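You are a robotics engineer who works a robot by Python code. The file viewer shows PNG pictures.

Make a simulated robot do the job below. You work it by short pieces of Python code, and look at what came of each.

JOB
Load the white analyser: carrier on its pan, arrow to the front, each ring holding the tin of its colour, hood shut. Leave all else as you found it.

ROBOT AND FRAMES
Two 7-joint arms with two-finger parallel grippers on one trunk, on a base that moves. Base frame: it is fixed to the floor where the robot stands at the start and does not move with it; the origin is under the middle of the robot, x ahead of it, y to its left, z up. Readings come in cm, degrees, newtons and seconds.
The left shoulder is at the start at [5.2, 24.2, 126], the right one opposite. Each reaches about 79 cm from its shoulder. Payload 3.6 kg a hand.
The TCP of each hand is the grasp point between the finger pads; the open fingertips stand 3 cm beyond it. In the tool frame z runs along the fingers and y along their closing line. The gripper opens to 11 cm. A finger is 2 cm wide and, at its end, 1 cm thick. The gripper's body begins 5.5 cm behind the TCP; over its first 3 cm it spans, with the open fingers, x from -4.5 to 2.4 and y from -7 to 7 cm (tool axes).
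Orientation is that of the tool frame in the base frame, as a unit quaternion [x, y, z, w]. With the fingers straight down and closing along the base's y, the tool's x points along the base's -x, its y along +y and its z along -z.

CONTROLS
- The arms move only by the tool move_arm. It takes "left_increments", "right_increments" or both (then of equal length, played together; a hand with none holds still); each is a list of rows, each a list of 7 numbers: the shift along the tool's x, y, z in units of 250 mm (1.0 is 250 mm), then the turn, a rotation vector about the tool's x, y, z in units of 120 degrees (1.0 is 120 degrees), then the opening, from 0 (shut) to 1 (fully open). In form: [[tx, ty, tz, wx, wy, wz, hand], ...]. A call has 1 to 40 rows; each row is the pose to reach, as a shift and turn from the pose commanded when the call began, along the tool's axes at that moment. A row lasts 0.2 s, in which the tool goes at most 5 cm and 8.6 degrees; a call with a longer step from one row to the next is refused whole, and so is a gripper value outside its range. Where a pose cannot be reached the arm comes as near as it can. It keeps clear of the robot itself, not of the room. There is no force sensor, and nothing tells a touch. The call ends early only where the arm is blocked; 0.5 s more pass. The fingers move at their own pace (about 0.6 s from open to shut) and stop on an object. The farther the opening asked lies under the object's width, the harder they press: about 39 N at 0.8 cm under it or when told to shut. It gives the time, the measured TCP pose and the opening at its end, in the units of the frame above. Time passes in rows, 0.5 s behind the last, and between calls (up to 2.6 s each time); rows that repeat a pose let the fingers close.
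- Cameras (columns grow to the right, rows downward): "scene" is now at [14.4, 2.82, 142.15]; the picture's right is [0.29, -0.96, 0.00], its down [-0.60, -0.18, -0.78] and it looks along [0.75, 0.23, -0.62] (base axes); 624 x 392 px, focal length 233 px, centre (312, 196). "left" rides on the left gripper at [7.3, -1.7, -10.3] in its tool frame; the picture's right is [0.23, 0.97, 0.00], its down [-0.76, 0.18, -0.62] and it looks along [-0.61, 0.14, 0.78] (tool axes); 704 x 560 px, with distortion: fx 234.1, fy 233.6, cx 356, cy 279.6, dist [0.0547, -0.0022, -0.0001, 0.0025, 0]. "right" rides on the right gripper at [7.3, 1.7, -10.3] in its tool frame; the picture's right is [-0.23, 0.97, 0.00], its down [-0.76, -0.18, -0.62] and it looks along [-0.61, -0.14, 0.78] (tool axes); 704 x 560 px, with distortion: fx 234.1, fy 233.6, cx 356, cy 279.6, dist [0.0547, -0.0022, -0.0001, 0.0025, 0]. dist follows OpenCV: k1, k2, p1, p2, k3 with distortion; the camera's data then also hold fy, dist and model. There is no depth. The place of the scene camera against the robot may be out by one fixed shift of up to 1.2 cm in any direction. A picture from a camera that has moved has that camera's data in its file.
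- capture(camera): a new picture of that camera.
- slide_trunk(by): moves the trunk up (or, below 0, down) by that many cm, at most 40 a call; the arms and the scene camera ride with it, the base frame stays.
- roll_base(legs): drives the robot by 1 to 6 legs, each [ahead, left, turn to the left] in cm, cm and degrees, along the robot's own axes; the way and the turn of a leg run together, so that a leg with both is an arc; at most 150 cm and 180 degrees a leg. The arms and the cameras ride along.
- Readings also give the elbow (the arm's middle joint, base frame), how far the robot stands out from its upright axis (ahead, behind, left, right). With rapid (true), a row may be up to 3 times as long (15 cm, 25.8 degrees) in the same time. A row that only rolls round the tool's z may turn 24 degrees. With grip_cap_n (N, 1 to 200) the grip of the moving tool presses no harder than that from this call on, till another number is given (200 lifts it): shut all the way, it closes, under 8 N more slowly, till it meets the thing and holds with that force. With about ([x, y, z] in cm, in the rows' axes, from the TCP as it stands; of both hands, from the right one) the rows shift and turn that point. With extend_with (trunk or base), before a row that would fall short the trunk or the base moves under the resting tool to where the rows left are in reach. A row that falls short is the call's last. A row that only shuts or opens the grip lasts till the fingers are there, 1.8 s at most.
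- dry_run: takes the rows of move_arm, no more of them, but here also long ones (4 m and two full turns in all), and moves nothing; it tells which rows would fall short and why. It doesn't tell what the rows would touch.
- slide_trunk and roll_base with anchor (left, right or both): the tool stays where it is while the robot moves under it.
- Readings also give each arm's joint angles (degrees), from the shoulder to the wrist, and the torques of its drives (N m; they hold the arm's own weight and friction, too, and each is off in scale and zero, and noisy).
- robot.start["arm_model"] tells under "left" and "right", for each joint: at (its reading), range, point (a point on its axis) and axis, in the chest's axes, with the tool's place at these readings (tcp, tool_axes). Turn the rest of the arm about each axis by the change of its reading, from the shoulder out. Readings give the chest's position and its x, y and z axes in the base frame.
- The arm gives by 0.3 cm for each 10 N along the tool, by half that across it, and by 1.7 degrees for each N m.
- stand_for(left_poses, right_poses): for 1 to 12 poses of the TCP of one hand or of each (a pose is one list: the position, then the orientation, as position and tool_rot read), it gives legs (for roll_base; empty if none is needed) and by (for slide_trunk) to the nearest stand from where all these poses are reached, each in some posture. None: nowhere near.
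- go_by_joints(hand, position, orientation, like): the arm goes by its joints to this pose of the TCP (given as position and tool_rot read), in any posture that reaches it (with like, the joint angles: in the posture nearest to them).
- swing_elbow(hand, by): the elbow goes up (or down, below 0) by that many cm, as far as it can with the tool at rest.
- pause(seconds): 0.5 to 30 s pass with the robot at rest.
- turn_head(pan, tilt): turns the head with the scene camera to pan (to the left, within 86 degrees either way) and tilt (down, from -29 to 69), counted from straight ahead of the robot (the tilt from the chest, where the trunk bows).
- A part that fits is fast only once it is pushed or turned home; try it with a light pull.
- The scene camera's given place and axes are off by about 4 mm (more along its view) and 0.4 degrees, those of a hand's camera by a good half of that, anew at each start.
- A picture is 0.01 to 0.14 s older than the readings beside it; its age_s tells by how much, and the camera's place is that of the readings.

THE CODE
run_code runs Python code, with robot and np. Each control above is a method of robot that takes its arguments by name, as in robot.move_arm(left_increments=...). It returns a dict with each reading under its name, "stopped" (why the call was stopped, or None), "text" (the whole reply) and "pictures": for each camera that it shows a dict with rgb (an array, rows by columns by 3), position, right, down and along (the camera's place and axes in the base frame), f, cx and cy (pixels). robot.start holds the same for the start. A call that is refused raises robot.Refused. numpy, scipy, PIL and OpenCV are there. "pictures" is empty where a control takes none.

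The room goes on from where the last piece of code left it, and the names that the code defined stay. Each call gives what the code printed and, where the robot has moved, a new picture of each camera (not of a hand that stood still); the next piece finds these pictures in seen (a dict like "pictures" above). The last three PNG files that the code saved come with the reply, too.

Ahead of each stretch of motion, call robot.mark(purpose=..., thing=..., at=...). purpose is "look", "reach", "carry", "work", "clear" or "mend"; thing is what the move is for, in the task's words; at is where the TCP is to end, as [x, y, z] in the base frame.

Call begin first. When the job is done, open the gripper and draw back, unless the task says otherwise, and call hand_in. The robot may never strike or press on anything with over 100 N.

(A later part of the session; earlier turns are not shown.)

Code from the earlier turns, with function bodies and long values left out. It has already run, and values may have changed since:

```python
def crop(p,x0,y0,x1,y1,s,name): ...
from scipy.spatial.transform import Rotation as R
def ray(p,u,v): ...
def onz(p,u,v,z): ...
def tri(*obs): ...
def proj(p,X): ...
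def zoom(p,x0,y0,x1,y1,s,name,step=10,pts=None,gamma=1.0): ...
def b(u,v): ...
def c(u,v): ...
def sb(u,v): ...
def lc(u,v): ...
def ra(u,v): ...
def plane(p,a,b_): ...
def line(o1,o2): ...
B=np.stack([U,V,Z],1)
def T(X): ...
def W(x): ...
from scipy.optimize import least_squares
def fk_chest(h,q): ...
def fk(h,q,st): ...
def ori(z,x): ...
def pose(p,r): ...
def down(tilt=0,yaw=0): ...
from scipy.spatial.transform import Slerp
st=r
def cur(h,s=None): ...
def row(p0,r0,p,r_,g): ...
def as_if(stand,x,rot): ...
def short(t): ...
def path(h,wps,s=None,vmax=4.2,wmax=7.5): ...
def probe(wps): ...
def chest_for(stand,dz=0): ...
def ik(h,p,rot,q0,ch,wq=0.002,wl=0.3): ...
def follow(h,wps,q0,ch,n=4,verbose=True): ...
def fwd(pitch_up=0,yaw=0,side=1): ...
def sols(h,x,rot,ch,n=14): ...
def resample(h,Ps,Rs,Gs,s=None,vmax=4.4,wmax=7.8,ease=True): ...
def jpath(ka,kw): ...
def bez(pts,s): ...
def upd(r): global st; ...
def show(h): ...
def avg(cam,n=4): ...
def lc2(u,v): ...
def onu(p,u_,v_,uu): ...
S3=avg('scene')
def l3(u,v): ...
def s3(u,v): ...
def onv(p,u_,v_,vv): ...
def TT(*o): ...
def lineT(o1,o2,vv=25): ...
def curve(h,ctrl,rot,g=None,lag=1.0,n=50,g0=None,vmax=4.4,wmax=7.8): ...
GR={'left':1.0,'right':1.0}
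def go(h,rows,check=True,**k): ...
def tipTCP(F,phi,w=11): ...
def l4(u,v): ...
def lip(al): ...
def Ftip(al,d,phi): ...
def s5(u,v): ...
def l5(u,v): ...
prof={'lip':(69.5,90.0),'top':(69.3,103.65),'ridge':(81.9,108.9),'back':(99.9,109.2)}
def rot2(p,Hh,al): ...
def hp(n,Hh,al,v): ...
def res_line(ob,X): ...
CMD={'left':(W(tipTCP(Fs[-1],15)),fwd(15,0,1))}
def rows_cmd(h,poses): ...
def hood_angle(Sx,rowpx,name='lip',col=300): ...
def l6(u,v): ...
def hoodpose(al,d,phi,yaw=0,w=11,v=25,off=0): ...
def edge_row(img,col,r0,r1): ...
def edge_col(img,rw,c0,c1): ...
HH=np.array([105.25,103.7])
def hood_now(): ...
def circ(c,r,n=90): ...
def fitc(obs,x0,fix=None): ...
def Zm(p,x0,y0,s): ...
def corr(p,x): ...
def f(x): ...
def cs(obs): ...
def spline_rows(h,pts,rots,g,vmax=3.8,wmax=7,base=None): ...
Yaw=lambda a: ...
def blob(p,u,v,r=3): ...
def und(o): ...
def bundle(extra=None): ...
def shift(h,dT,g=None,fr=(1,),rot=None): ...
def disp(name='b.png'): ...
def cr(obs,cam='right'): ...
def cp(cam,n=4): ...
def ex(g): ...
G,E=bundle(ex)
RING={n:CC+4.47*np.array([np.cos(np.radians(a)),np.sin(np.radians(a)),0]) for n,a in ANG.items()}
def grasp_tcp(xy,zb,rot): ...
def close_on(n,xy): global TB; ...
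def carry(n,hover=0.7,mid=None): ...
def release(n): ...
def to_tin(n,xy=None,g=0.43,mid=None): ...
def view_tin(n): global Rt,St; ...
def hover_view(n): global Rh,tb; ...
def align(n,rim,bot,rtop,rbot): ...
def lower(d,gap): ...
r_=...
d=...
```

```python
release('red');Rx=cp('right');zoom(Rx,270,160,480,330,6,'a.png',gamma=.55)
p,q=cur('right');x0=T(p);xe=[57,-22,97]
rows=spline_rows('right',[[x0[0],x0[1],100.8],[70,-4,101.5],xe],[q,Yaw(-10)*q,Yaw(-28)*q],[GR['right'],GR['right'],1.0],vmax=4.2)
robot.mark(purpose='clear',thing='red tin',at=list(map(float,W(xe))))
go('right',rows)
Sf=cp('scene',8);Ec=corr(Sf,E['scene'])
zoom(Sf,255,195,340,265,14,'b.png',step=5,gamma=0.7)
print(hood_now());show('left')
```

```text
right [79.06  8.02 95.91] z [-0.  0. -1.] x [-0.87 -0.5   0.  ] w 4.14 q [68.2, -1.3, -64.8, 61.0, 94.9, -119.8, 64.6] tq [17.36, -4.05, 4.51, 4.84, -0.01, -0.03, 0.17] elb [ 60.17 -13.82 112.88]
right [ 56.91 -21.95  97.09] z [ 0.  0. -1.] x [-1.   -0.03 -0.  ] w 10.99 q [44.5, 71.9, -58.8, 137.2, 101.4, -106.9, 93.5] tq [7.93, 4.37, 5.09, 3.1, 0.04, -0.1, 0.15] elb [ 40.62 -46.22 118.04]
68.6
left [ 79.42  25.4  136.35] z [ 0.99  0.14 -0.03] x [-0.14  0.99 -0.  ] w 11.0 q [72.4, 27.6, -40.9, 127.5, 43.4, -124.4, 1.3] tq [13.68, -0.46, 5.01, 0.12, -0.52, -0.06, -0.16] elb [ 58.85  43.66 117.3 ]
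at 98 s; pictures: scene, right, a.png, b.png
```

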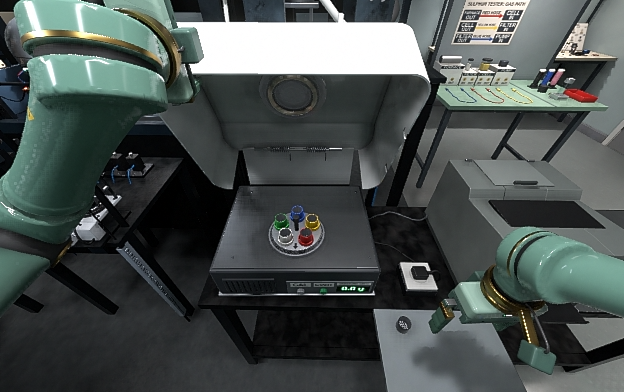

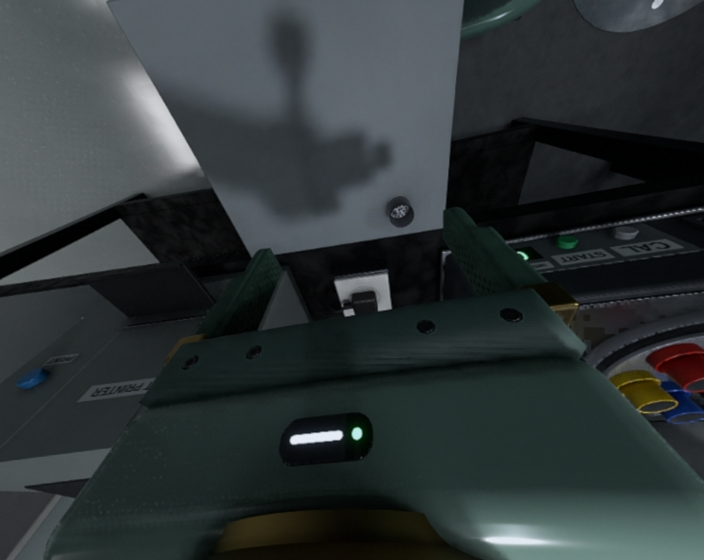

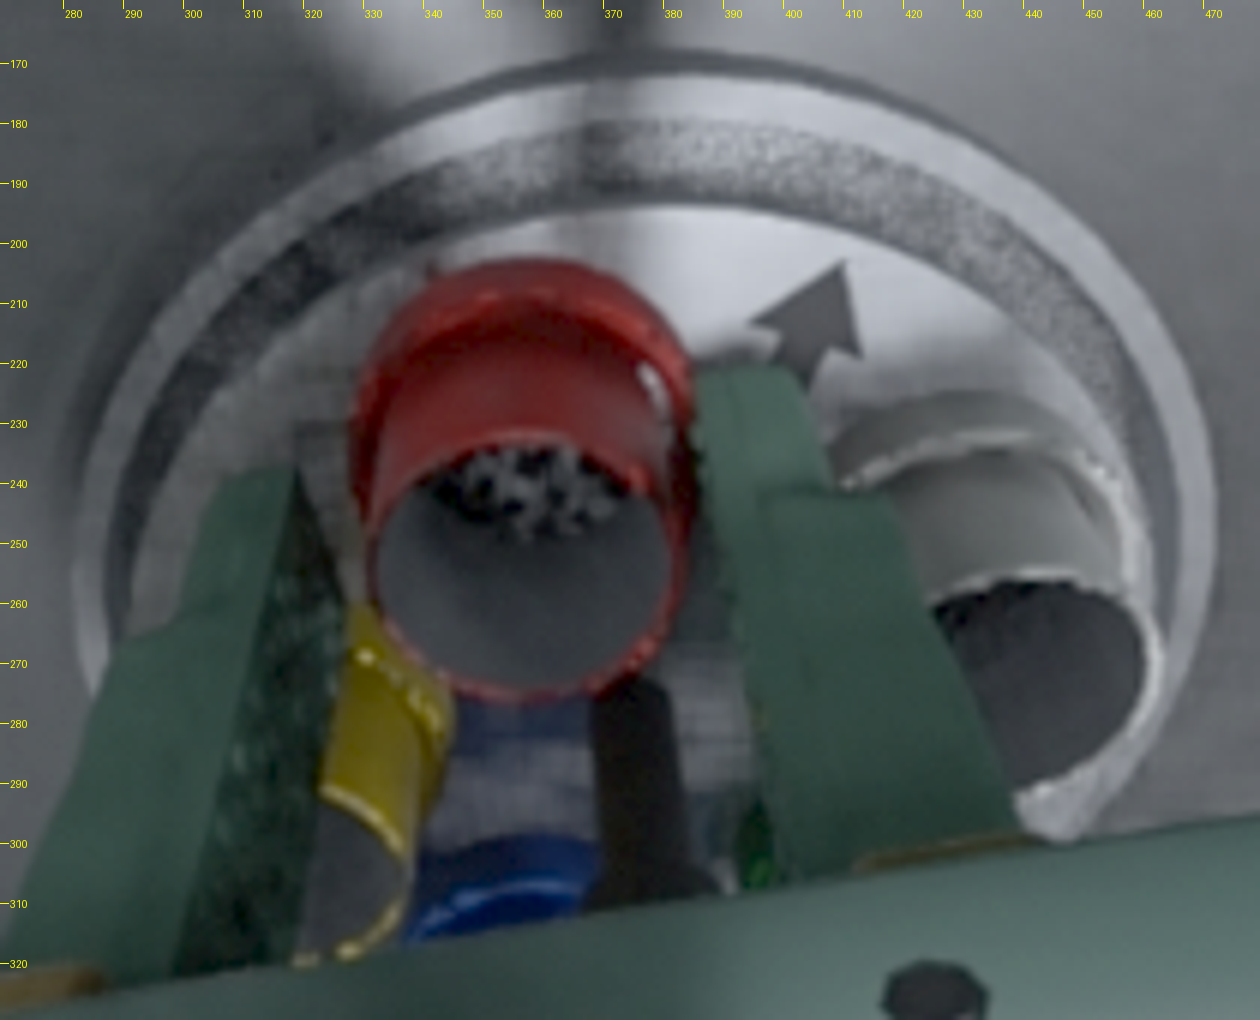

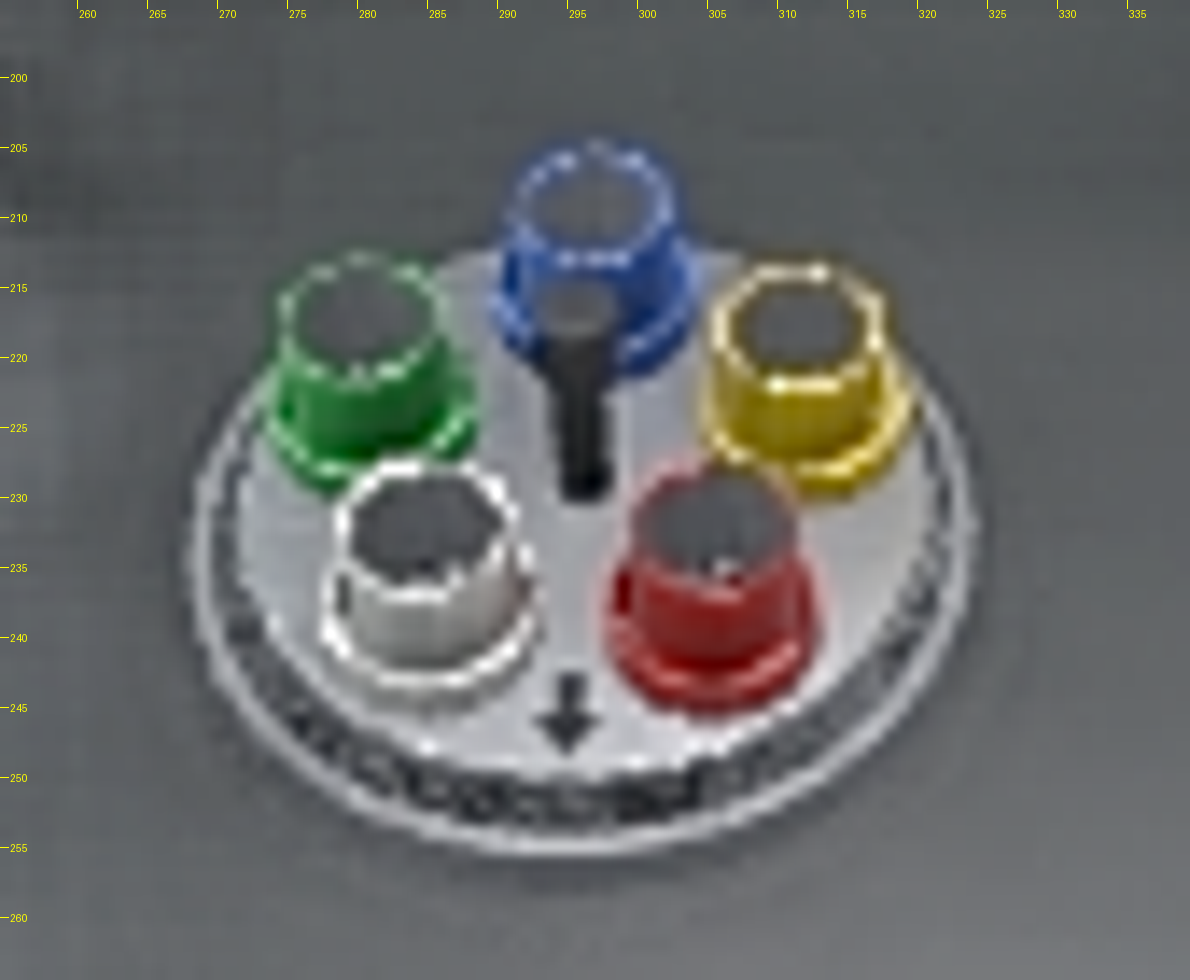

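```python
Lc=cp('left');lp=[(Lc,edge_col(Lc['rgb'],r_,262,285),r_) for r_ in(190,280)]
print('hood',least_squares(lambda a:[res_line(o,hp('lip',HH,a[0],10)) for o in lp],[60]).x[0])
def finger_pts(x,rot,w,side):
    zs=np.linspace(-5,3,41);pts=np.array([[a,side*w/2,z] for a in(-1,1) for z in zs])
    return (rot.apply(pts)@B+x)[:,[0,2]]
def in_hood(P2,al):
    a=np.radians(-al);d=P2-HH
    return HH+np.stack([d[:,0]*np.cos(a)+d[:,1]*np.sin(a),-d[:,0]*np.sin(a)+d[:,1]*np.cos(a)],1)
def limits(x,rot,w):
    lo=hi=None
    for al in np.arange(-4,80,.1):
        Pl=in_hood(finger_pts(x,rot,w,-1),al);Pu=in_hood(finger_pts(x,rot,w,1),al)
        if ((Pl[:,0]>69.45)&(Pl[:,0]<69.8)&(Pl[:,1]>90)&(Pl[:,1]<93)).any() : lo=al
        if hi is None and lo is not None and al>lo and ((Pu[:,0]>69.45)&(Pu[:,1]>90)&(Pu[:,1]<103)).any(): hi=al
    return lo and round(lo,1),hi and round(hi,1)
def cage(al,d,phi,yaw,w=4.4):
    "upper fingertip's leading corner on the wall at hood angle al; lip d behind the tips"
    rot=fwd(phi,yaw,1);z=rot.apply([0,0,1])@B;y=rot.apply([0,1,0])@B
    l=rot2(prof['lip'],HH,al);base=np.array([l[0],25,l[1]])+(d-3)*z
    offs=np.linspace(-w/2,w/2+3,400)
    for o in offs[::-1]:
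        Pu=in_hood(finger_pts(base+o*y,rot,w,1),al)
        if ((Pu[:,0]>69.45)&(Pu[:,1]>90)).any(): break
    return base+o*y,rot,w/11
sched=[(68.6,3.2,2,8),(66,3.2,3,10),(62,3.2,5,14),(57.5,3.2,7.5,18),(53,3.2,10,21),(48,3.2,13,23),(43,3.2,15.5,23),(38,3.1,18,23),(33,3.0,19,22),(28.5,2.8,20,19),(24.5,2.6,20,14),(21.5,2.5,20,9),(20,2.45,20,6)]
poses=[cage(*s_) for s_ in sched]
for s_,(x,rot,g) in zip(sched,poses): print(s_,x.round(1),limits(x,rot,g*11))
p,q=cur('left');x0=T(p);print(x0,limits(x0,q,11))
sl=Slerp([0,1],R.concatenate([q,poses[0][1]]))
pre=[(x0+(poses[0][0]+[0,0,.3]-x0)*f_,sl(f_),g_/11) for f_,g_ in[(.35,9.2),(.75,6.3),(.93,4.4)]]
for x,rot,g in pre: print(x.round(1),limits(x,rot,g*11))
rows=[row(p,q,W(x),rot,g) for x,rot,g in pre+poses]
print(robot.dry_run(left_increments=rows)['text'])
```

```text
hood 68.27212815259719
(68.6, 3.2, 2, 8) [ 79.7  25.  131. ] (np.float64(62.1), np.float64(68.6))
(66, 3.2, 3, 10) [ 78.4  25.  129.9] (np.float64(59.9), np.float64(66.0))
(62, 3.2, 5, 14) [ 76.6  25.1 128.1] (np.float64(56.5), np.float64(62.0))
(57.5, 3.2, 7.5, 18) [ 74.7  25.1 126. ] (np.float64(52.5), np.float64(57.5))
(53, 3.2, 10, 21) [ 73.   25.1 123.6] (np.float64(48.3), np.float64(53.0))
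(48, 3.2, 13, 23) [ 71.4  25.1 120.9] (np.float64(43.9), np.float64(48.0))
(43, 3.2, 15.5, 23) [ 69.9  25.1 118.1] (np.float64(39.4), np.float64(43.0))
(38, 3.1, 18, 23) [ 68.7  25.  115.1] (np.float64(34.7), np.float64(38.0))
(33, 3.0, 19, 22) [ 67.7  24.9 112.1] (np.float64(30.5), np.float64(33.0))
(28.5, 2.8, 20, 19) [ 66.9  24.9 109.2] (np.float64(26.2), np.float64(28.5))
(24.5, 2.6, 20, 14) [ 66.4  24.8 106.6] (np.float64(22.6), np.float64(24.5))
(21.5, 2.5, 20, 9) [ 66.2  24.9 104.7] (np.float64(19.7), np.float64(21.5))
(20, 2.45, 20, 6) [ 66.1  24.9 103.7] (np.float64(18.2), np.float64(20.0))
[ 79.42  25.4  136.35] (np.float64(66.6), None)
[ 79.5  25.3 134.6] (np.float64(64.8), None)
[ 79.6  25.1 132.6] (np.float64(63.5), None)
[ 79.7  25.1 131.7] (np.float64(63.6), np.float64(71.7))
every row is in reach
at 98 s; pictures: scene
```

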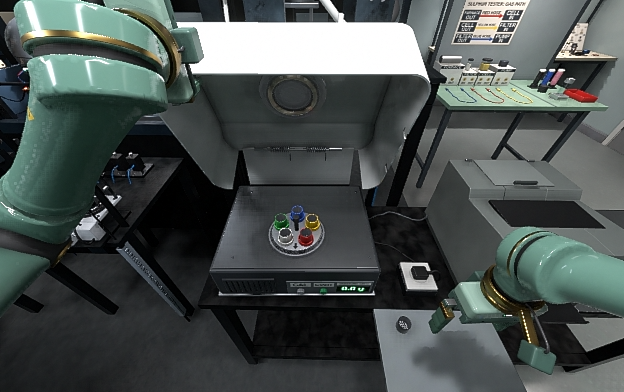

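```python
robot.mark(purpose='work',thing='hood',at=list(map(float,W(poses[1][0]))))
go('left',rows[:5],check=False);print(hood_now(),poses[1][0].round(2))
```

```text
left [ 78.22  24.91 129.98] z [0.98 0.17 0.05] x [-0.17  0.99  0.  ] w 4.43 q [63.1, 32.5, -49.4, 133.0, 25.5, -117.4, 5.4] tq [10.77, 1.1, 4.96, 0.07, -0.25, -0.16, -0.2] elb [ 56.37  46.54 113.31]
67.0 [ 78.43  25.04 129.93]
at 100 s; pictures: scene, left
```

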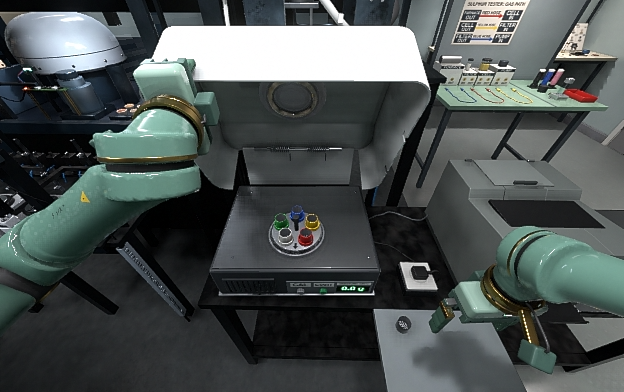

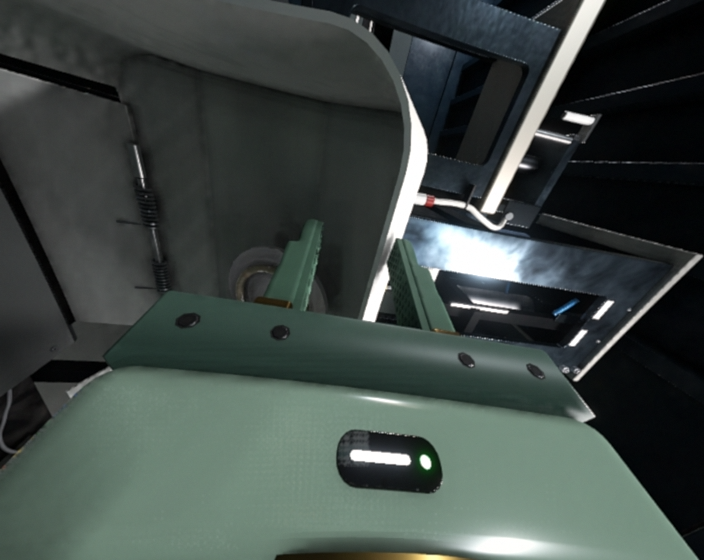

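```python
CMD['left']=(W(poses[1][0]),poses[1][1])
seq=[cage(64.5,3.2,3.7,11.5)]+poses[2:]
robot.mark(purpose='work',thing='hood',at=list(map(float,W(seq[-1][0]))))
if go('left',rows_cmd('left',seq)):
    CMD['left']=(W(seq[-1][0]),seq[-1][1]);print(seq[-1][0].round(2))
    Lc=cp('left');Sc=cp('scene')
    pts=np.array([hp('lip',HH,18.2,v) for v in range(16,32,2)]+[hp('lip',HH,20,v) for v in range(16,32,2)])
    zoom(Lc,240,130,460,330,5,'a.png',gamma=.6,pts=proj(corr(Lc,E['left']),pts))
    r_=edge_row(Sc['rgb'],340,245,264);print(r_,least_squares(lambda a:[res_line((Sc,340,r_),hp('lip',HH,a[0],10))],[20]).x[0])
```

```text
left [ 65.99  25.08 103.58] z [0.94 0.09 0.34] x [-0.1   0.99 -0.  ] w 4.43 q [39.5, 44.2, -95.6, 122.6, -36.8, -119.7, 51.3] tq [8.77, 2.59, 3.91, 5.07, -1.14, -0.99, -0.22] elb [ 45.57  50.98 105.83]
[ 66.14  24.91 103.74]
257.44572512401515 18.661810804114722
at 102 s; pictures: scene, left, a.png
```

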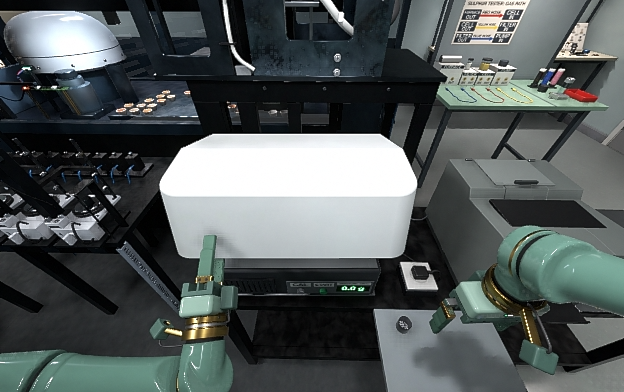

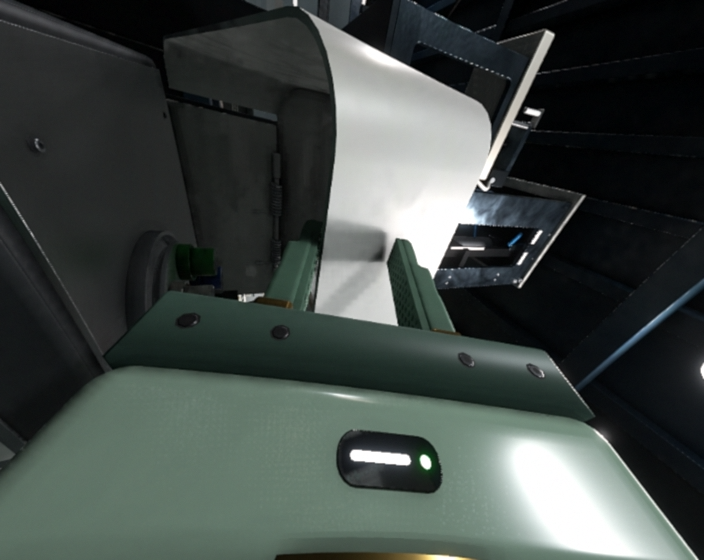

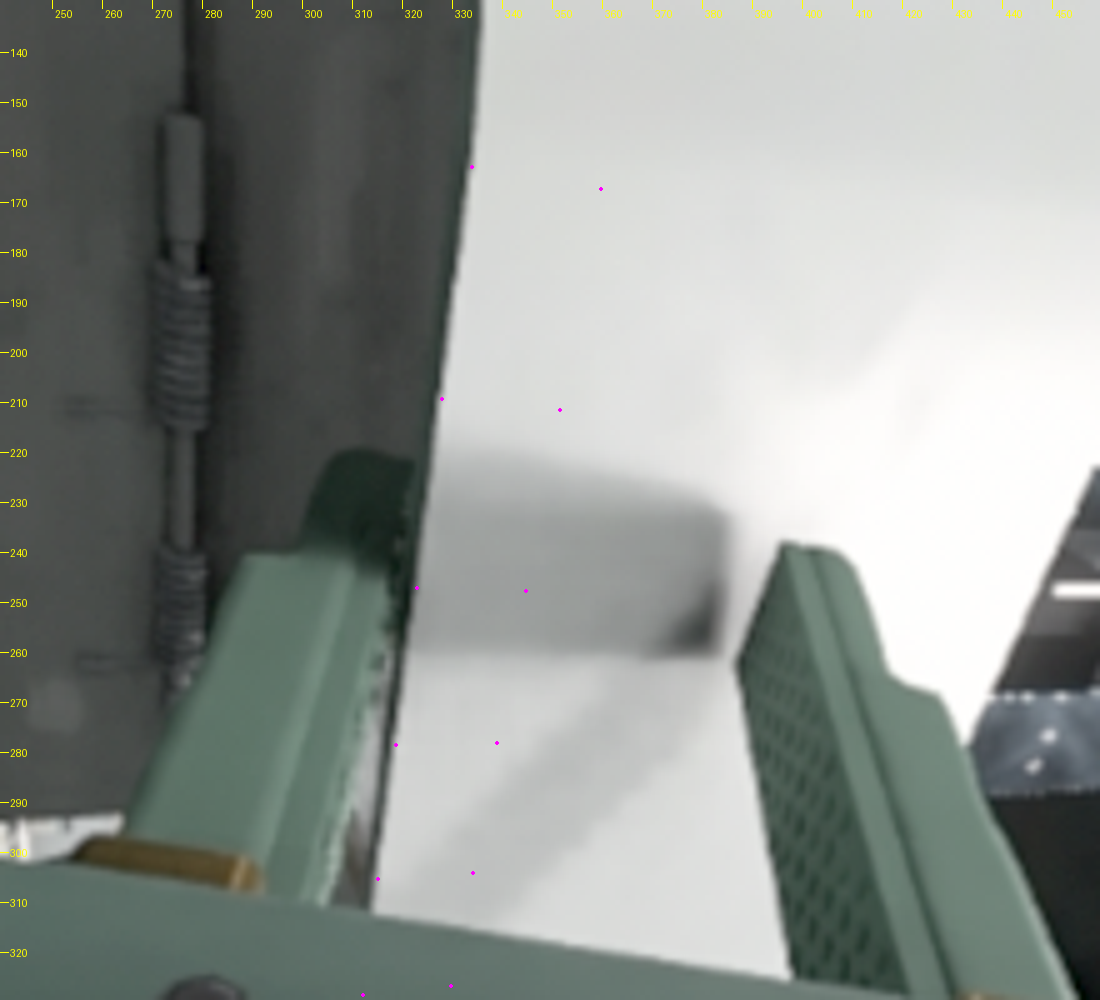

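```python
seq=[hoodpose(a,d_,ph,yw,w=w_) for a,d_,ph,yw,w_ in[(16,2.3,19.5,4,5.2),(12.5,2.1,19,2,6),(9,1.85,18,0,6.8),(6,1.55,17,0,7.6),(3.5,1.35,16,0,8.4),(1.6,1.2,15,0,9.2),(0.4,1.1,15,0,9.2)]]
seq+=[(tipTCP([70.4,25,89.7],15,9.2),fwd(15,0,1),9.2/11),(tipTCP([70.1,25,89.15],15,9.2),fwd(15,0,1),9.2/11)]
for x,rot,g in seq: print(x.round(2),limits(x,rot,g*11),finger_pts(x,rot,g*11,-1)[40].round(2))
xl=seq[-1][0]
out=[(xl+[-1.2,0,-.2],fwd(15,0,1),.9),(xl+[-3.8,.3,-.1],fwd(15,0,1),1),(xl+[-6.8,.8,0],fwd(15,0,1),1),(xl+[-8,1,0],fwd(15,0,1),1)]
print(robot.dry_run(left_increments=rows_cmd('left',seq+out))['text'])
robot.mark(purpose='work',thing='hood',at=list(map(float,W(xl))))
if go('left',rows_cmd('left',seq)):
    CMD['left']=(W(xl),seq[-1][1])
    robot.mark(purpose='clear',thing='hood',at=list(map(float,W(out[-1][0]))))
    go('left',rows_cmd('left',out))
    Lc=cp('left');Sc=cp('scene')
    pts=np.array([W([69.4,v,90]) for v in range(-6,32,2)])
    zoom(Lc,150,30,480,330,4,'a.png',gamma=.6,pts=proj(Lc,pts))
    zoom(Sc,165,125,445,315,5,'b.png',gamma=.7)
    for Sx in(S3,Sc):
        r_=edge_row(Sx['rgb'],260,270,284);r2=edge_row(Sx['rgb'],300,236,250)
        print(r_,r2,[least_squares(lambda a:[res_line((Sx,300,rr_),hp(n_,HH,a[0],10))],[1]).x[0].round(2) for n_,rr_ in(('lip',r_),('top',r2))])
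```

```text
[ 65.58  24.89 102.6 ] (np.float64(16.2), np.float64(22.0)) [ 69.34 101.15]
[ 65.56  24.94 100.61] (np.float64(12.7), np.float64(19.9)) [69.4  98.75]
[65.65 25.   98.64] (np.float64(9.1), np.float64(17.4)) [69.56 96.33]
[65.77 25.   97.02] (np.float64(6.0), np.float64(15.4)) [69.75 94.27]
[65.99 25.   95.79] (np.float64(3.5), np.float64(13.5)) [70.03 92.58]
[66.2  25.   94.98] (np.float64(1.6), np.float64(12.0)) [70.29 91.31]
[66.38 25.   94.2 ] (np.float64(0.4), np.float64(10.3)) [70.47 90.53]
[66.31 25.   93.37] (np.float64(-0.8), np.float64(9.9)) [70.4 89.7]
[66.01 25.   92.82] (np.float64(-1.4), np.float64(10.9)) [70.1  89.15]
every row is in reach
left [65.84 25.1  92.79] z [ 0.97 -0.    0.26] x [ 0.  1. -0.] w 9.17 q [35.7, 40.4, -100.8, 104.0, -40.9, -114.2, 65.8] tq [7.01, 1.7, 3.37, 3.7, -0.73, -0.7, -0.1] elb [ 44.34  48.97 103.81]
left [57.76 26.14 92.91] z [0.97 0.   0.25] x [-0.  1. -0.] w 10.98 q [26.6, 44.1, -103.0, 110.2, -45.4, -123.3, 67.5] tq [4.39, 2.72, 2.14, 4.11, -0.84, -0.8, -0.13] elb [ 40.16  50.79 103.08]
277.4086439983613 243.42144540455615 [np.float64(-0.86), np.float64(-0.24)]
277.6218274111675 243.42307692307693 [np.float64(-1.08), np.float64(-0.13)]
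at 106 s; pictures: scene, left, a.png, b.png
```

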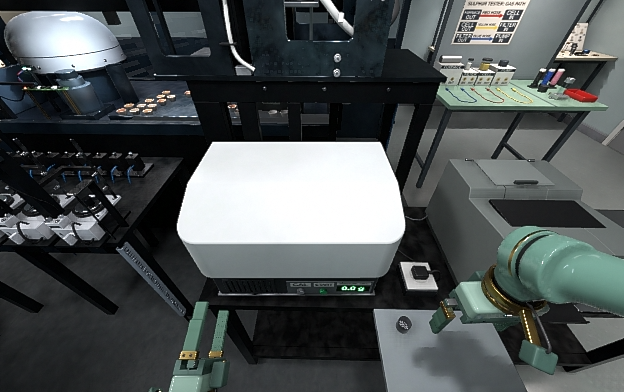

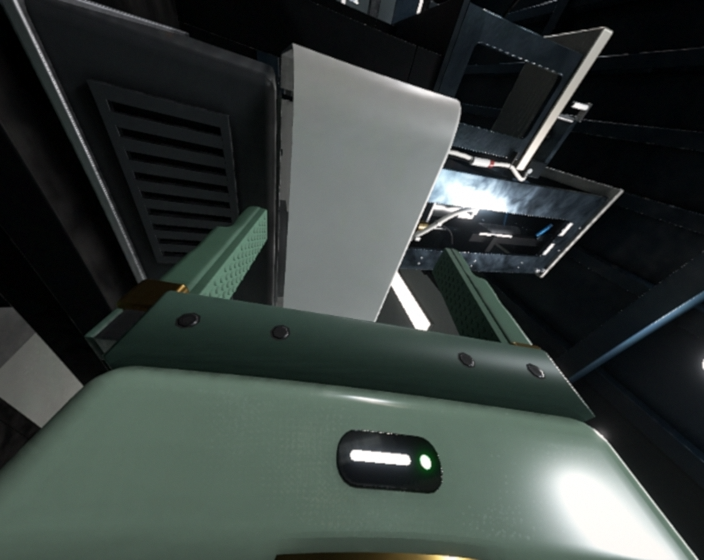

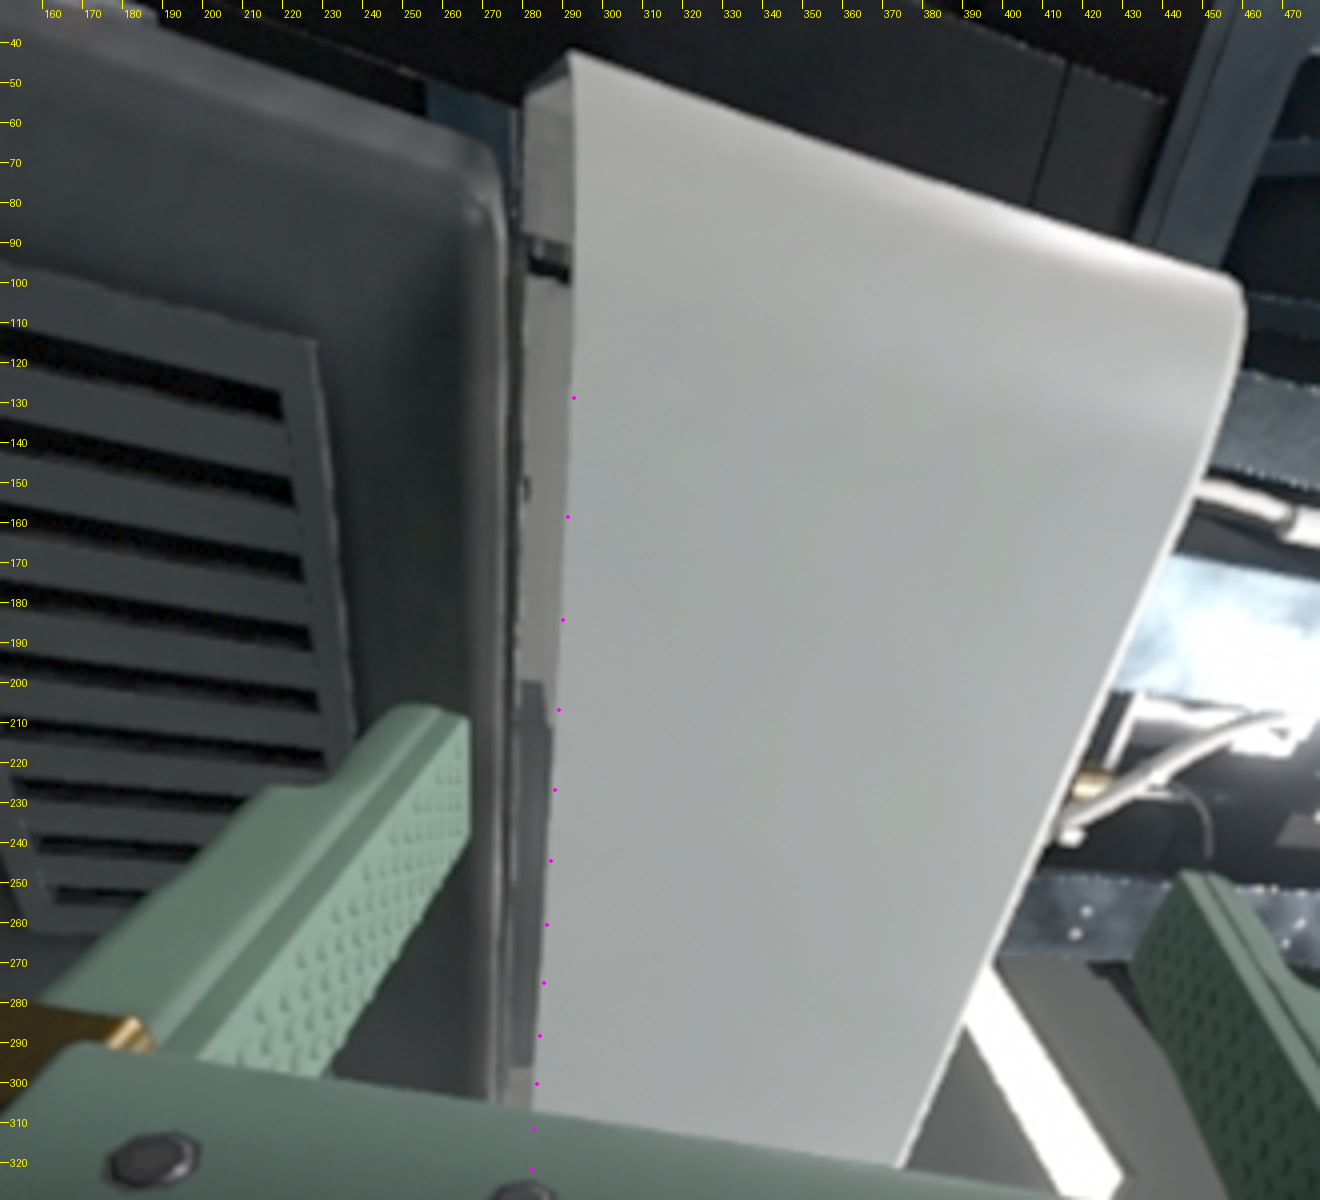

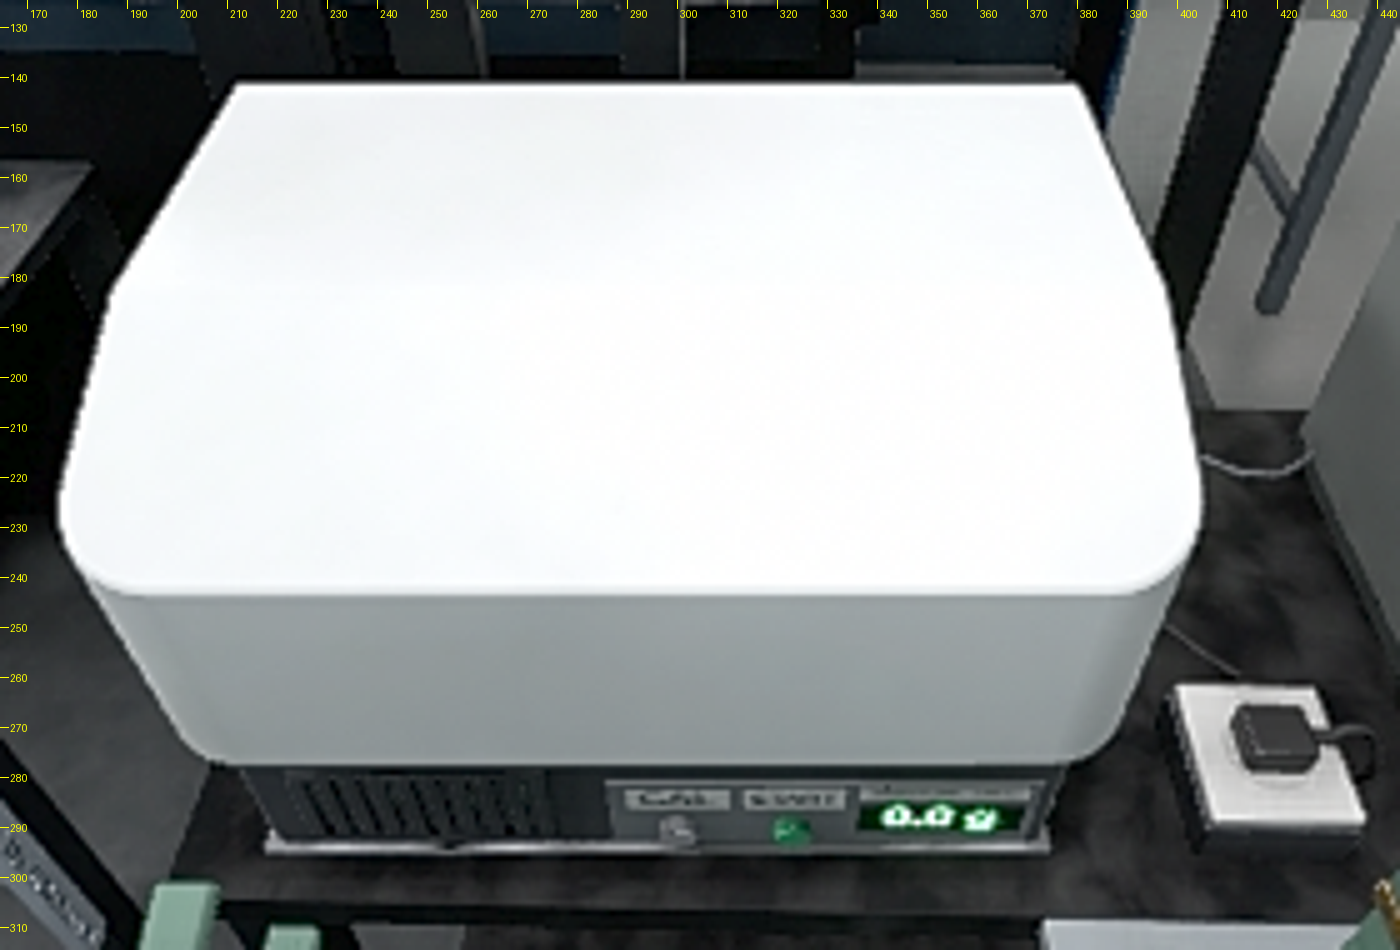

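Request:
hand_in()

```text
Handed in.
```

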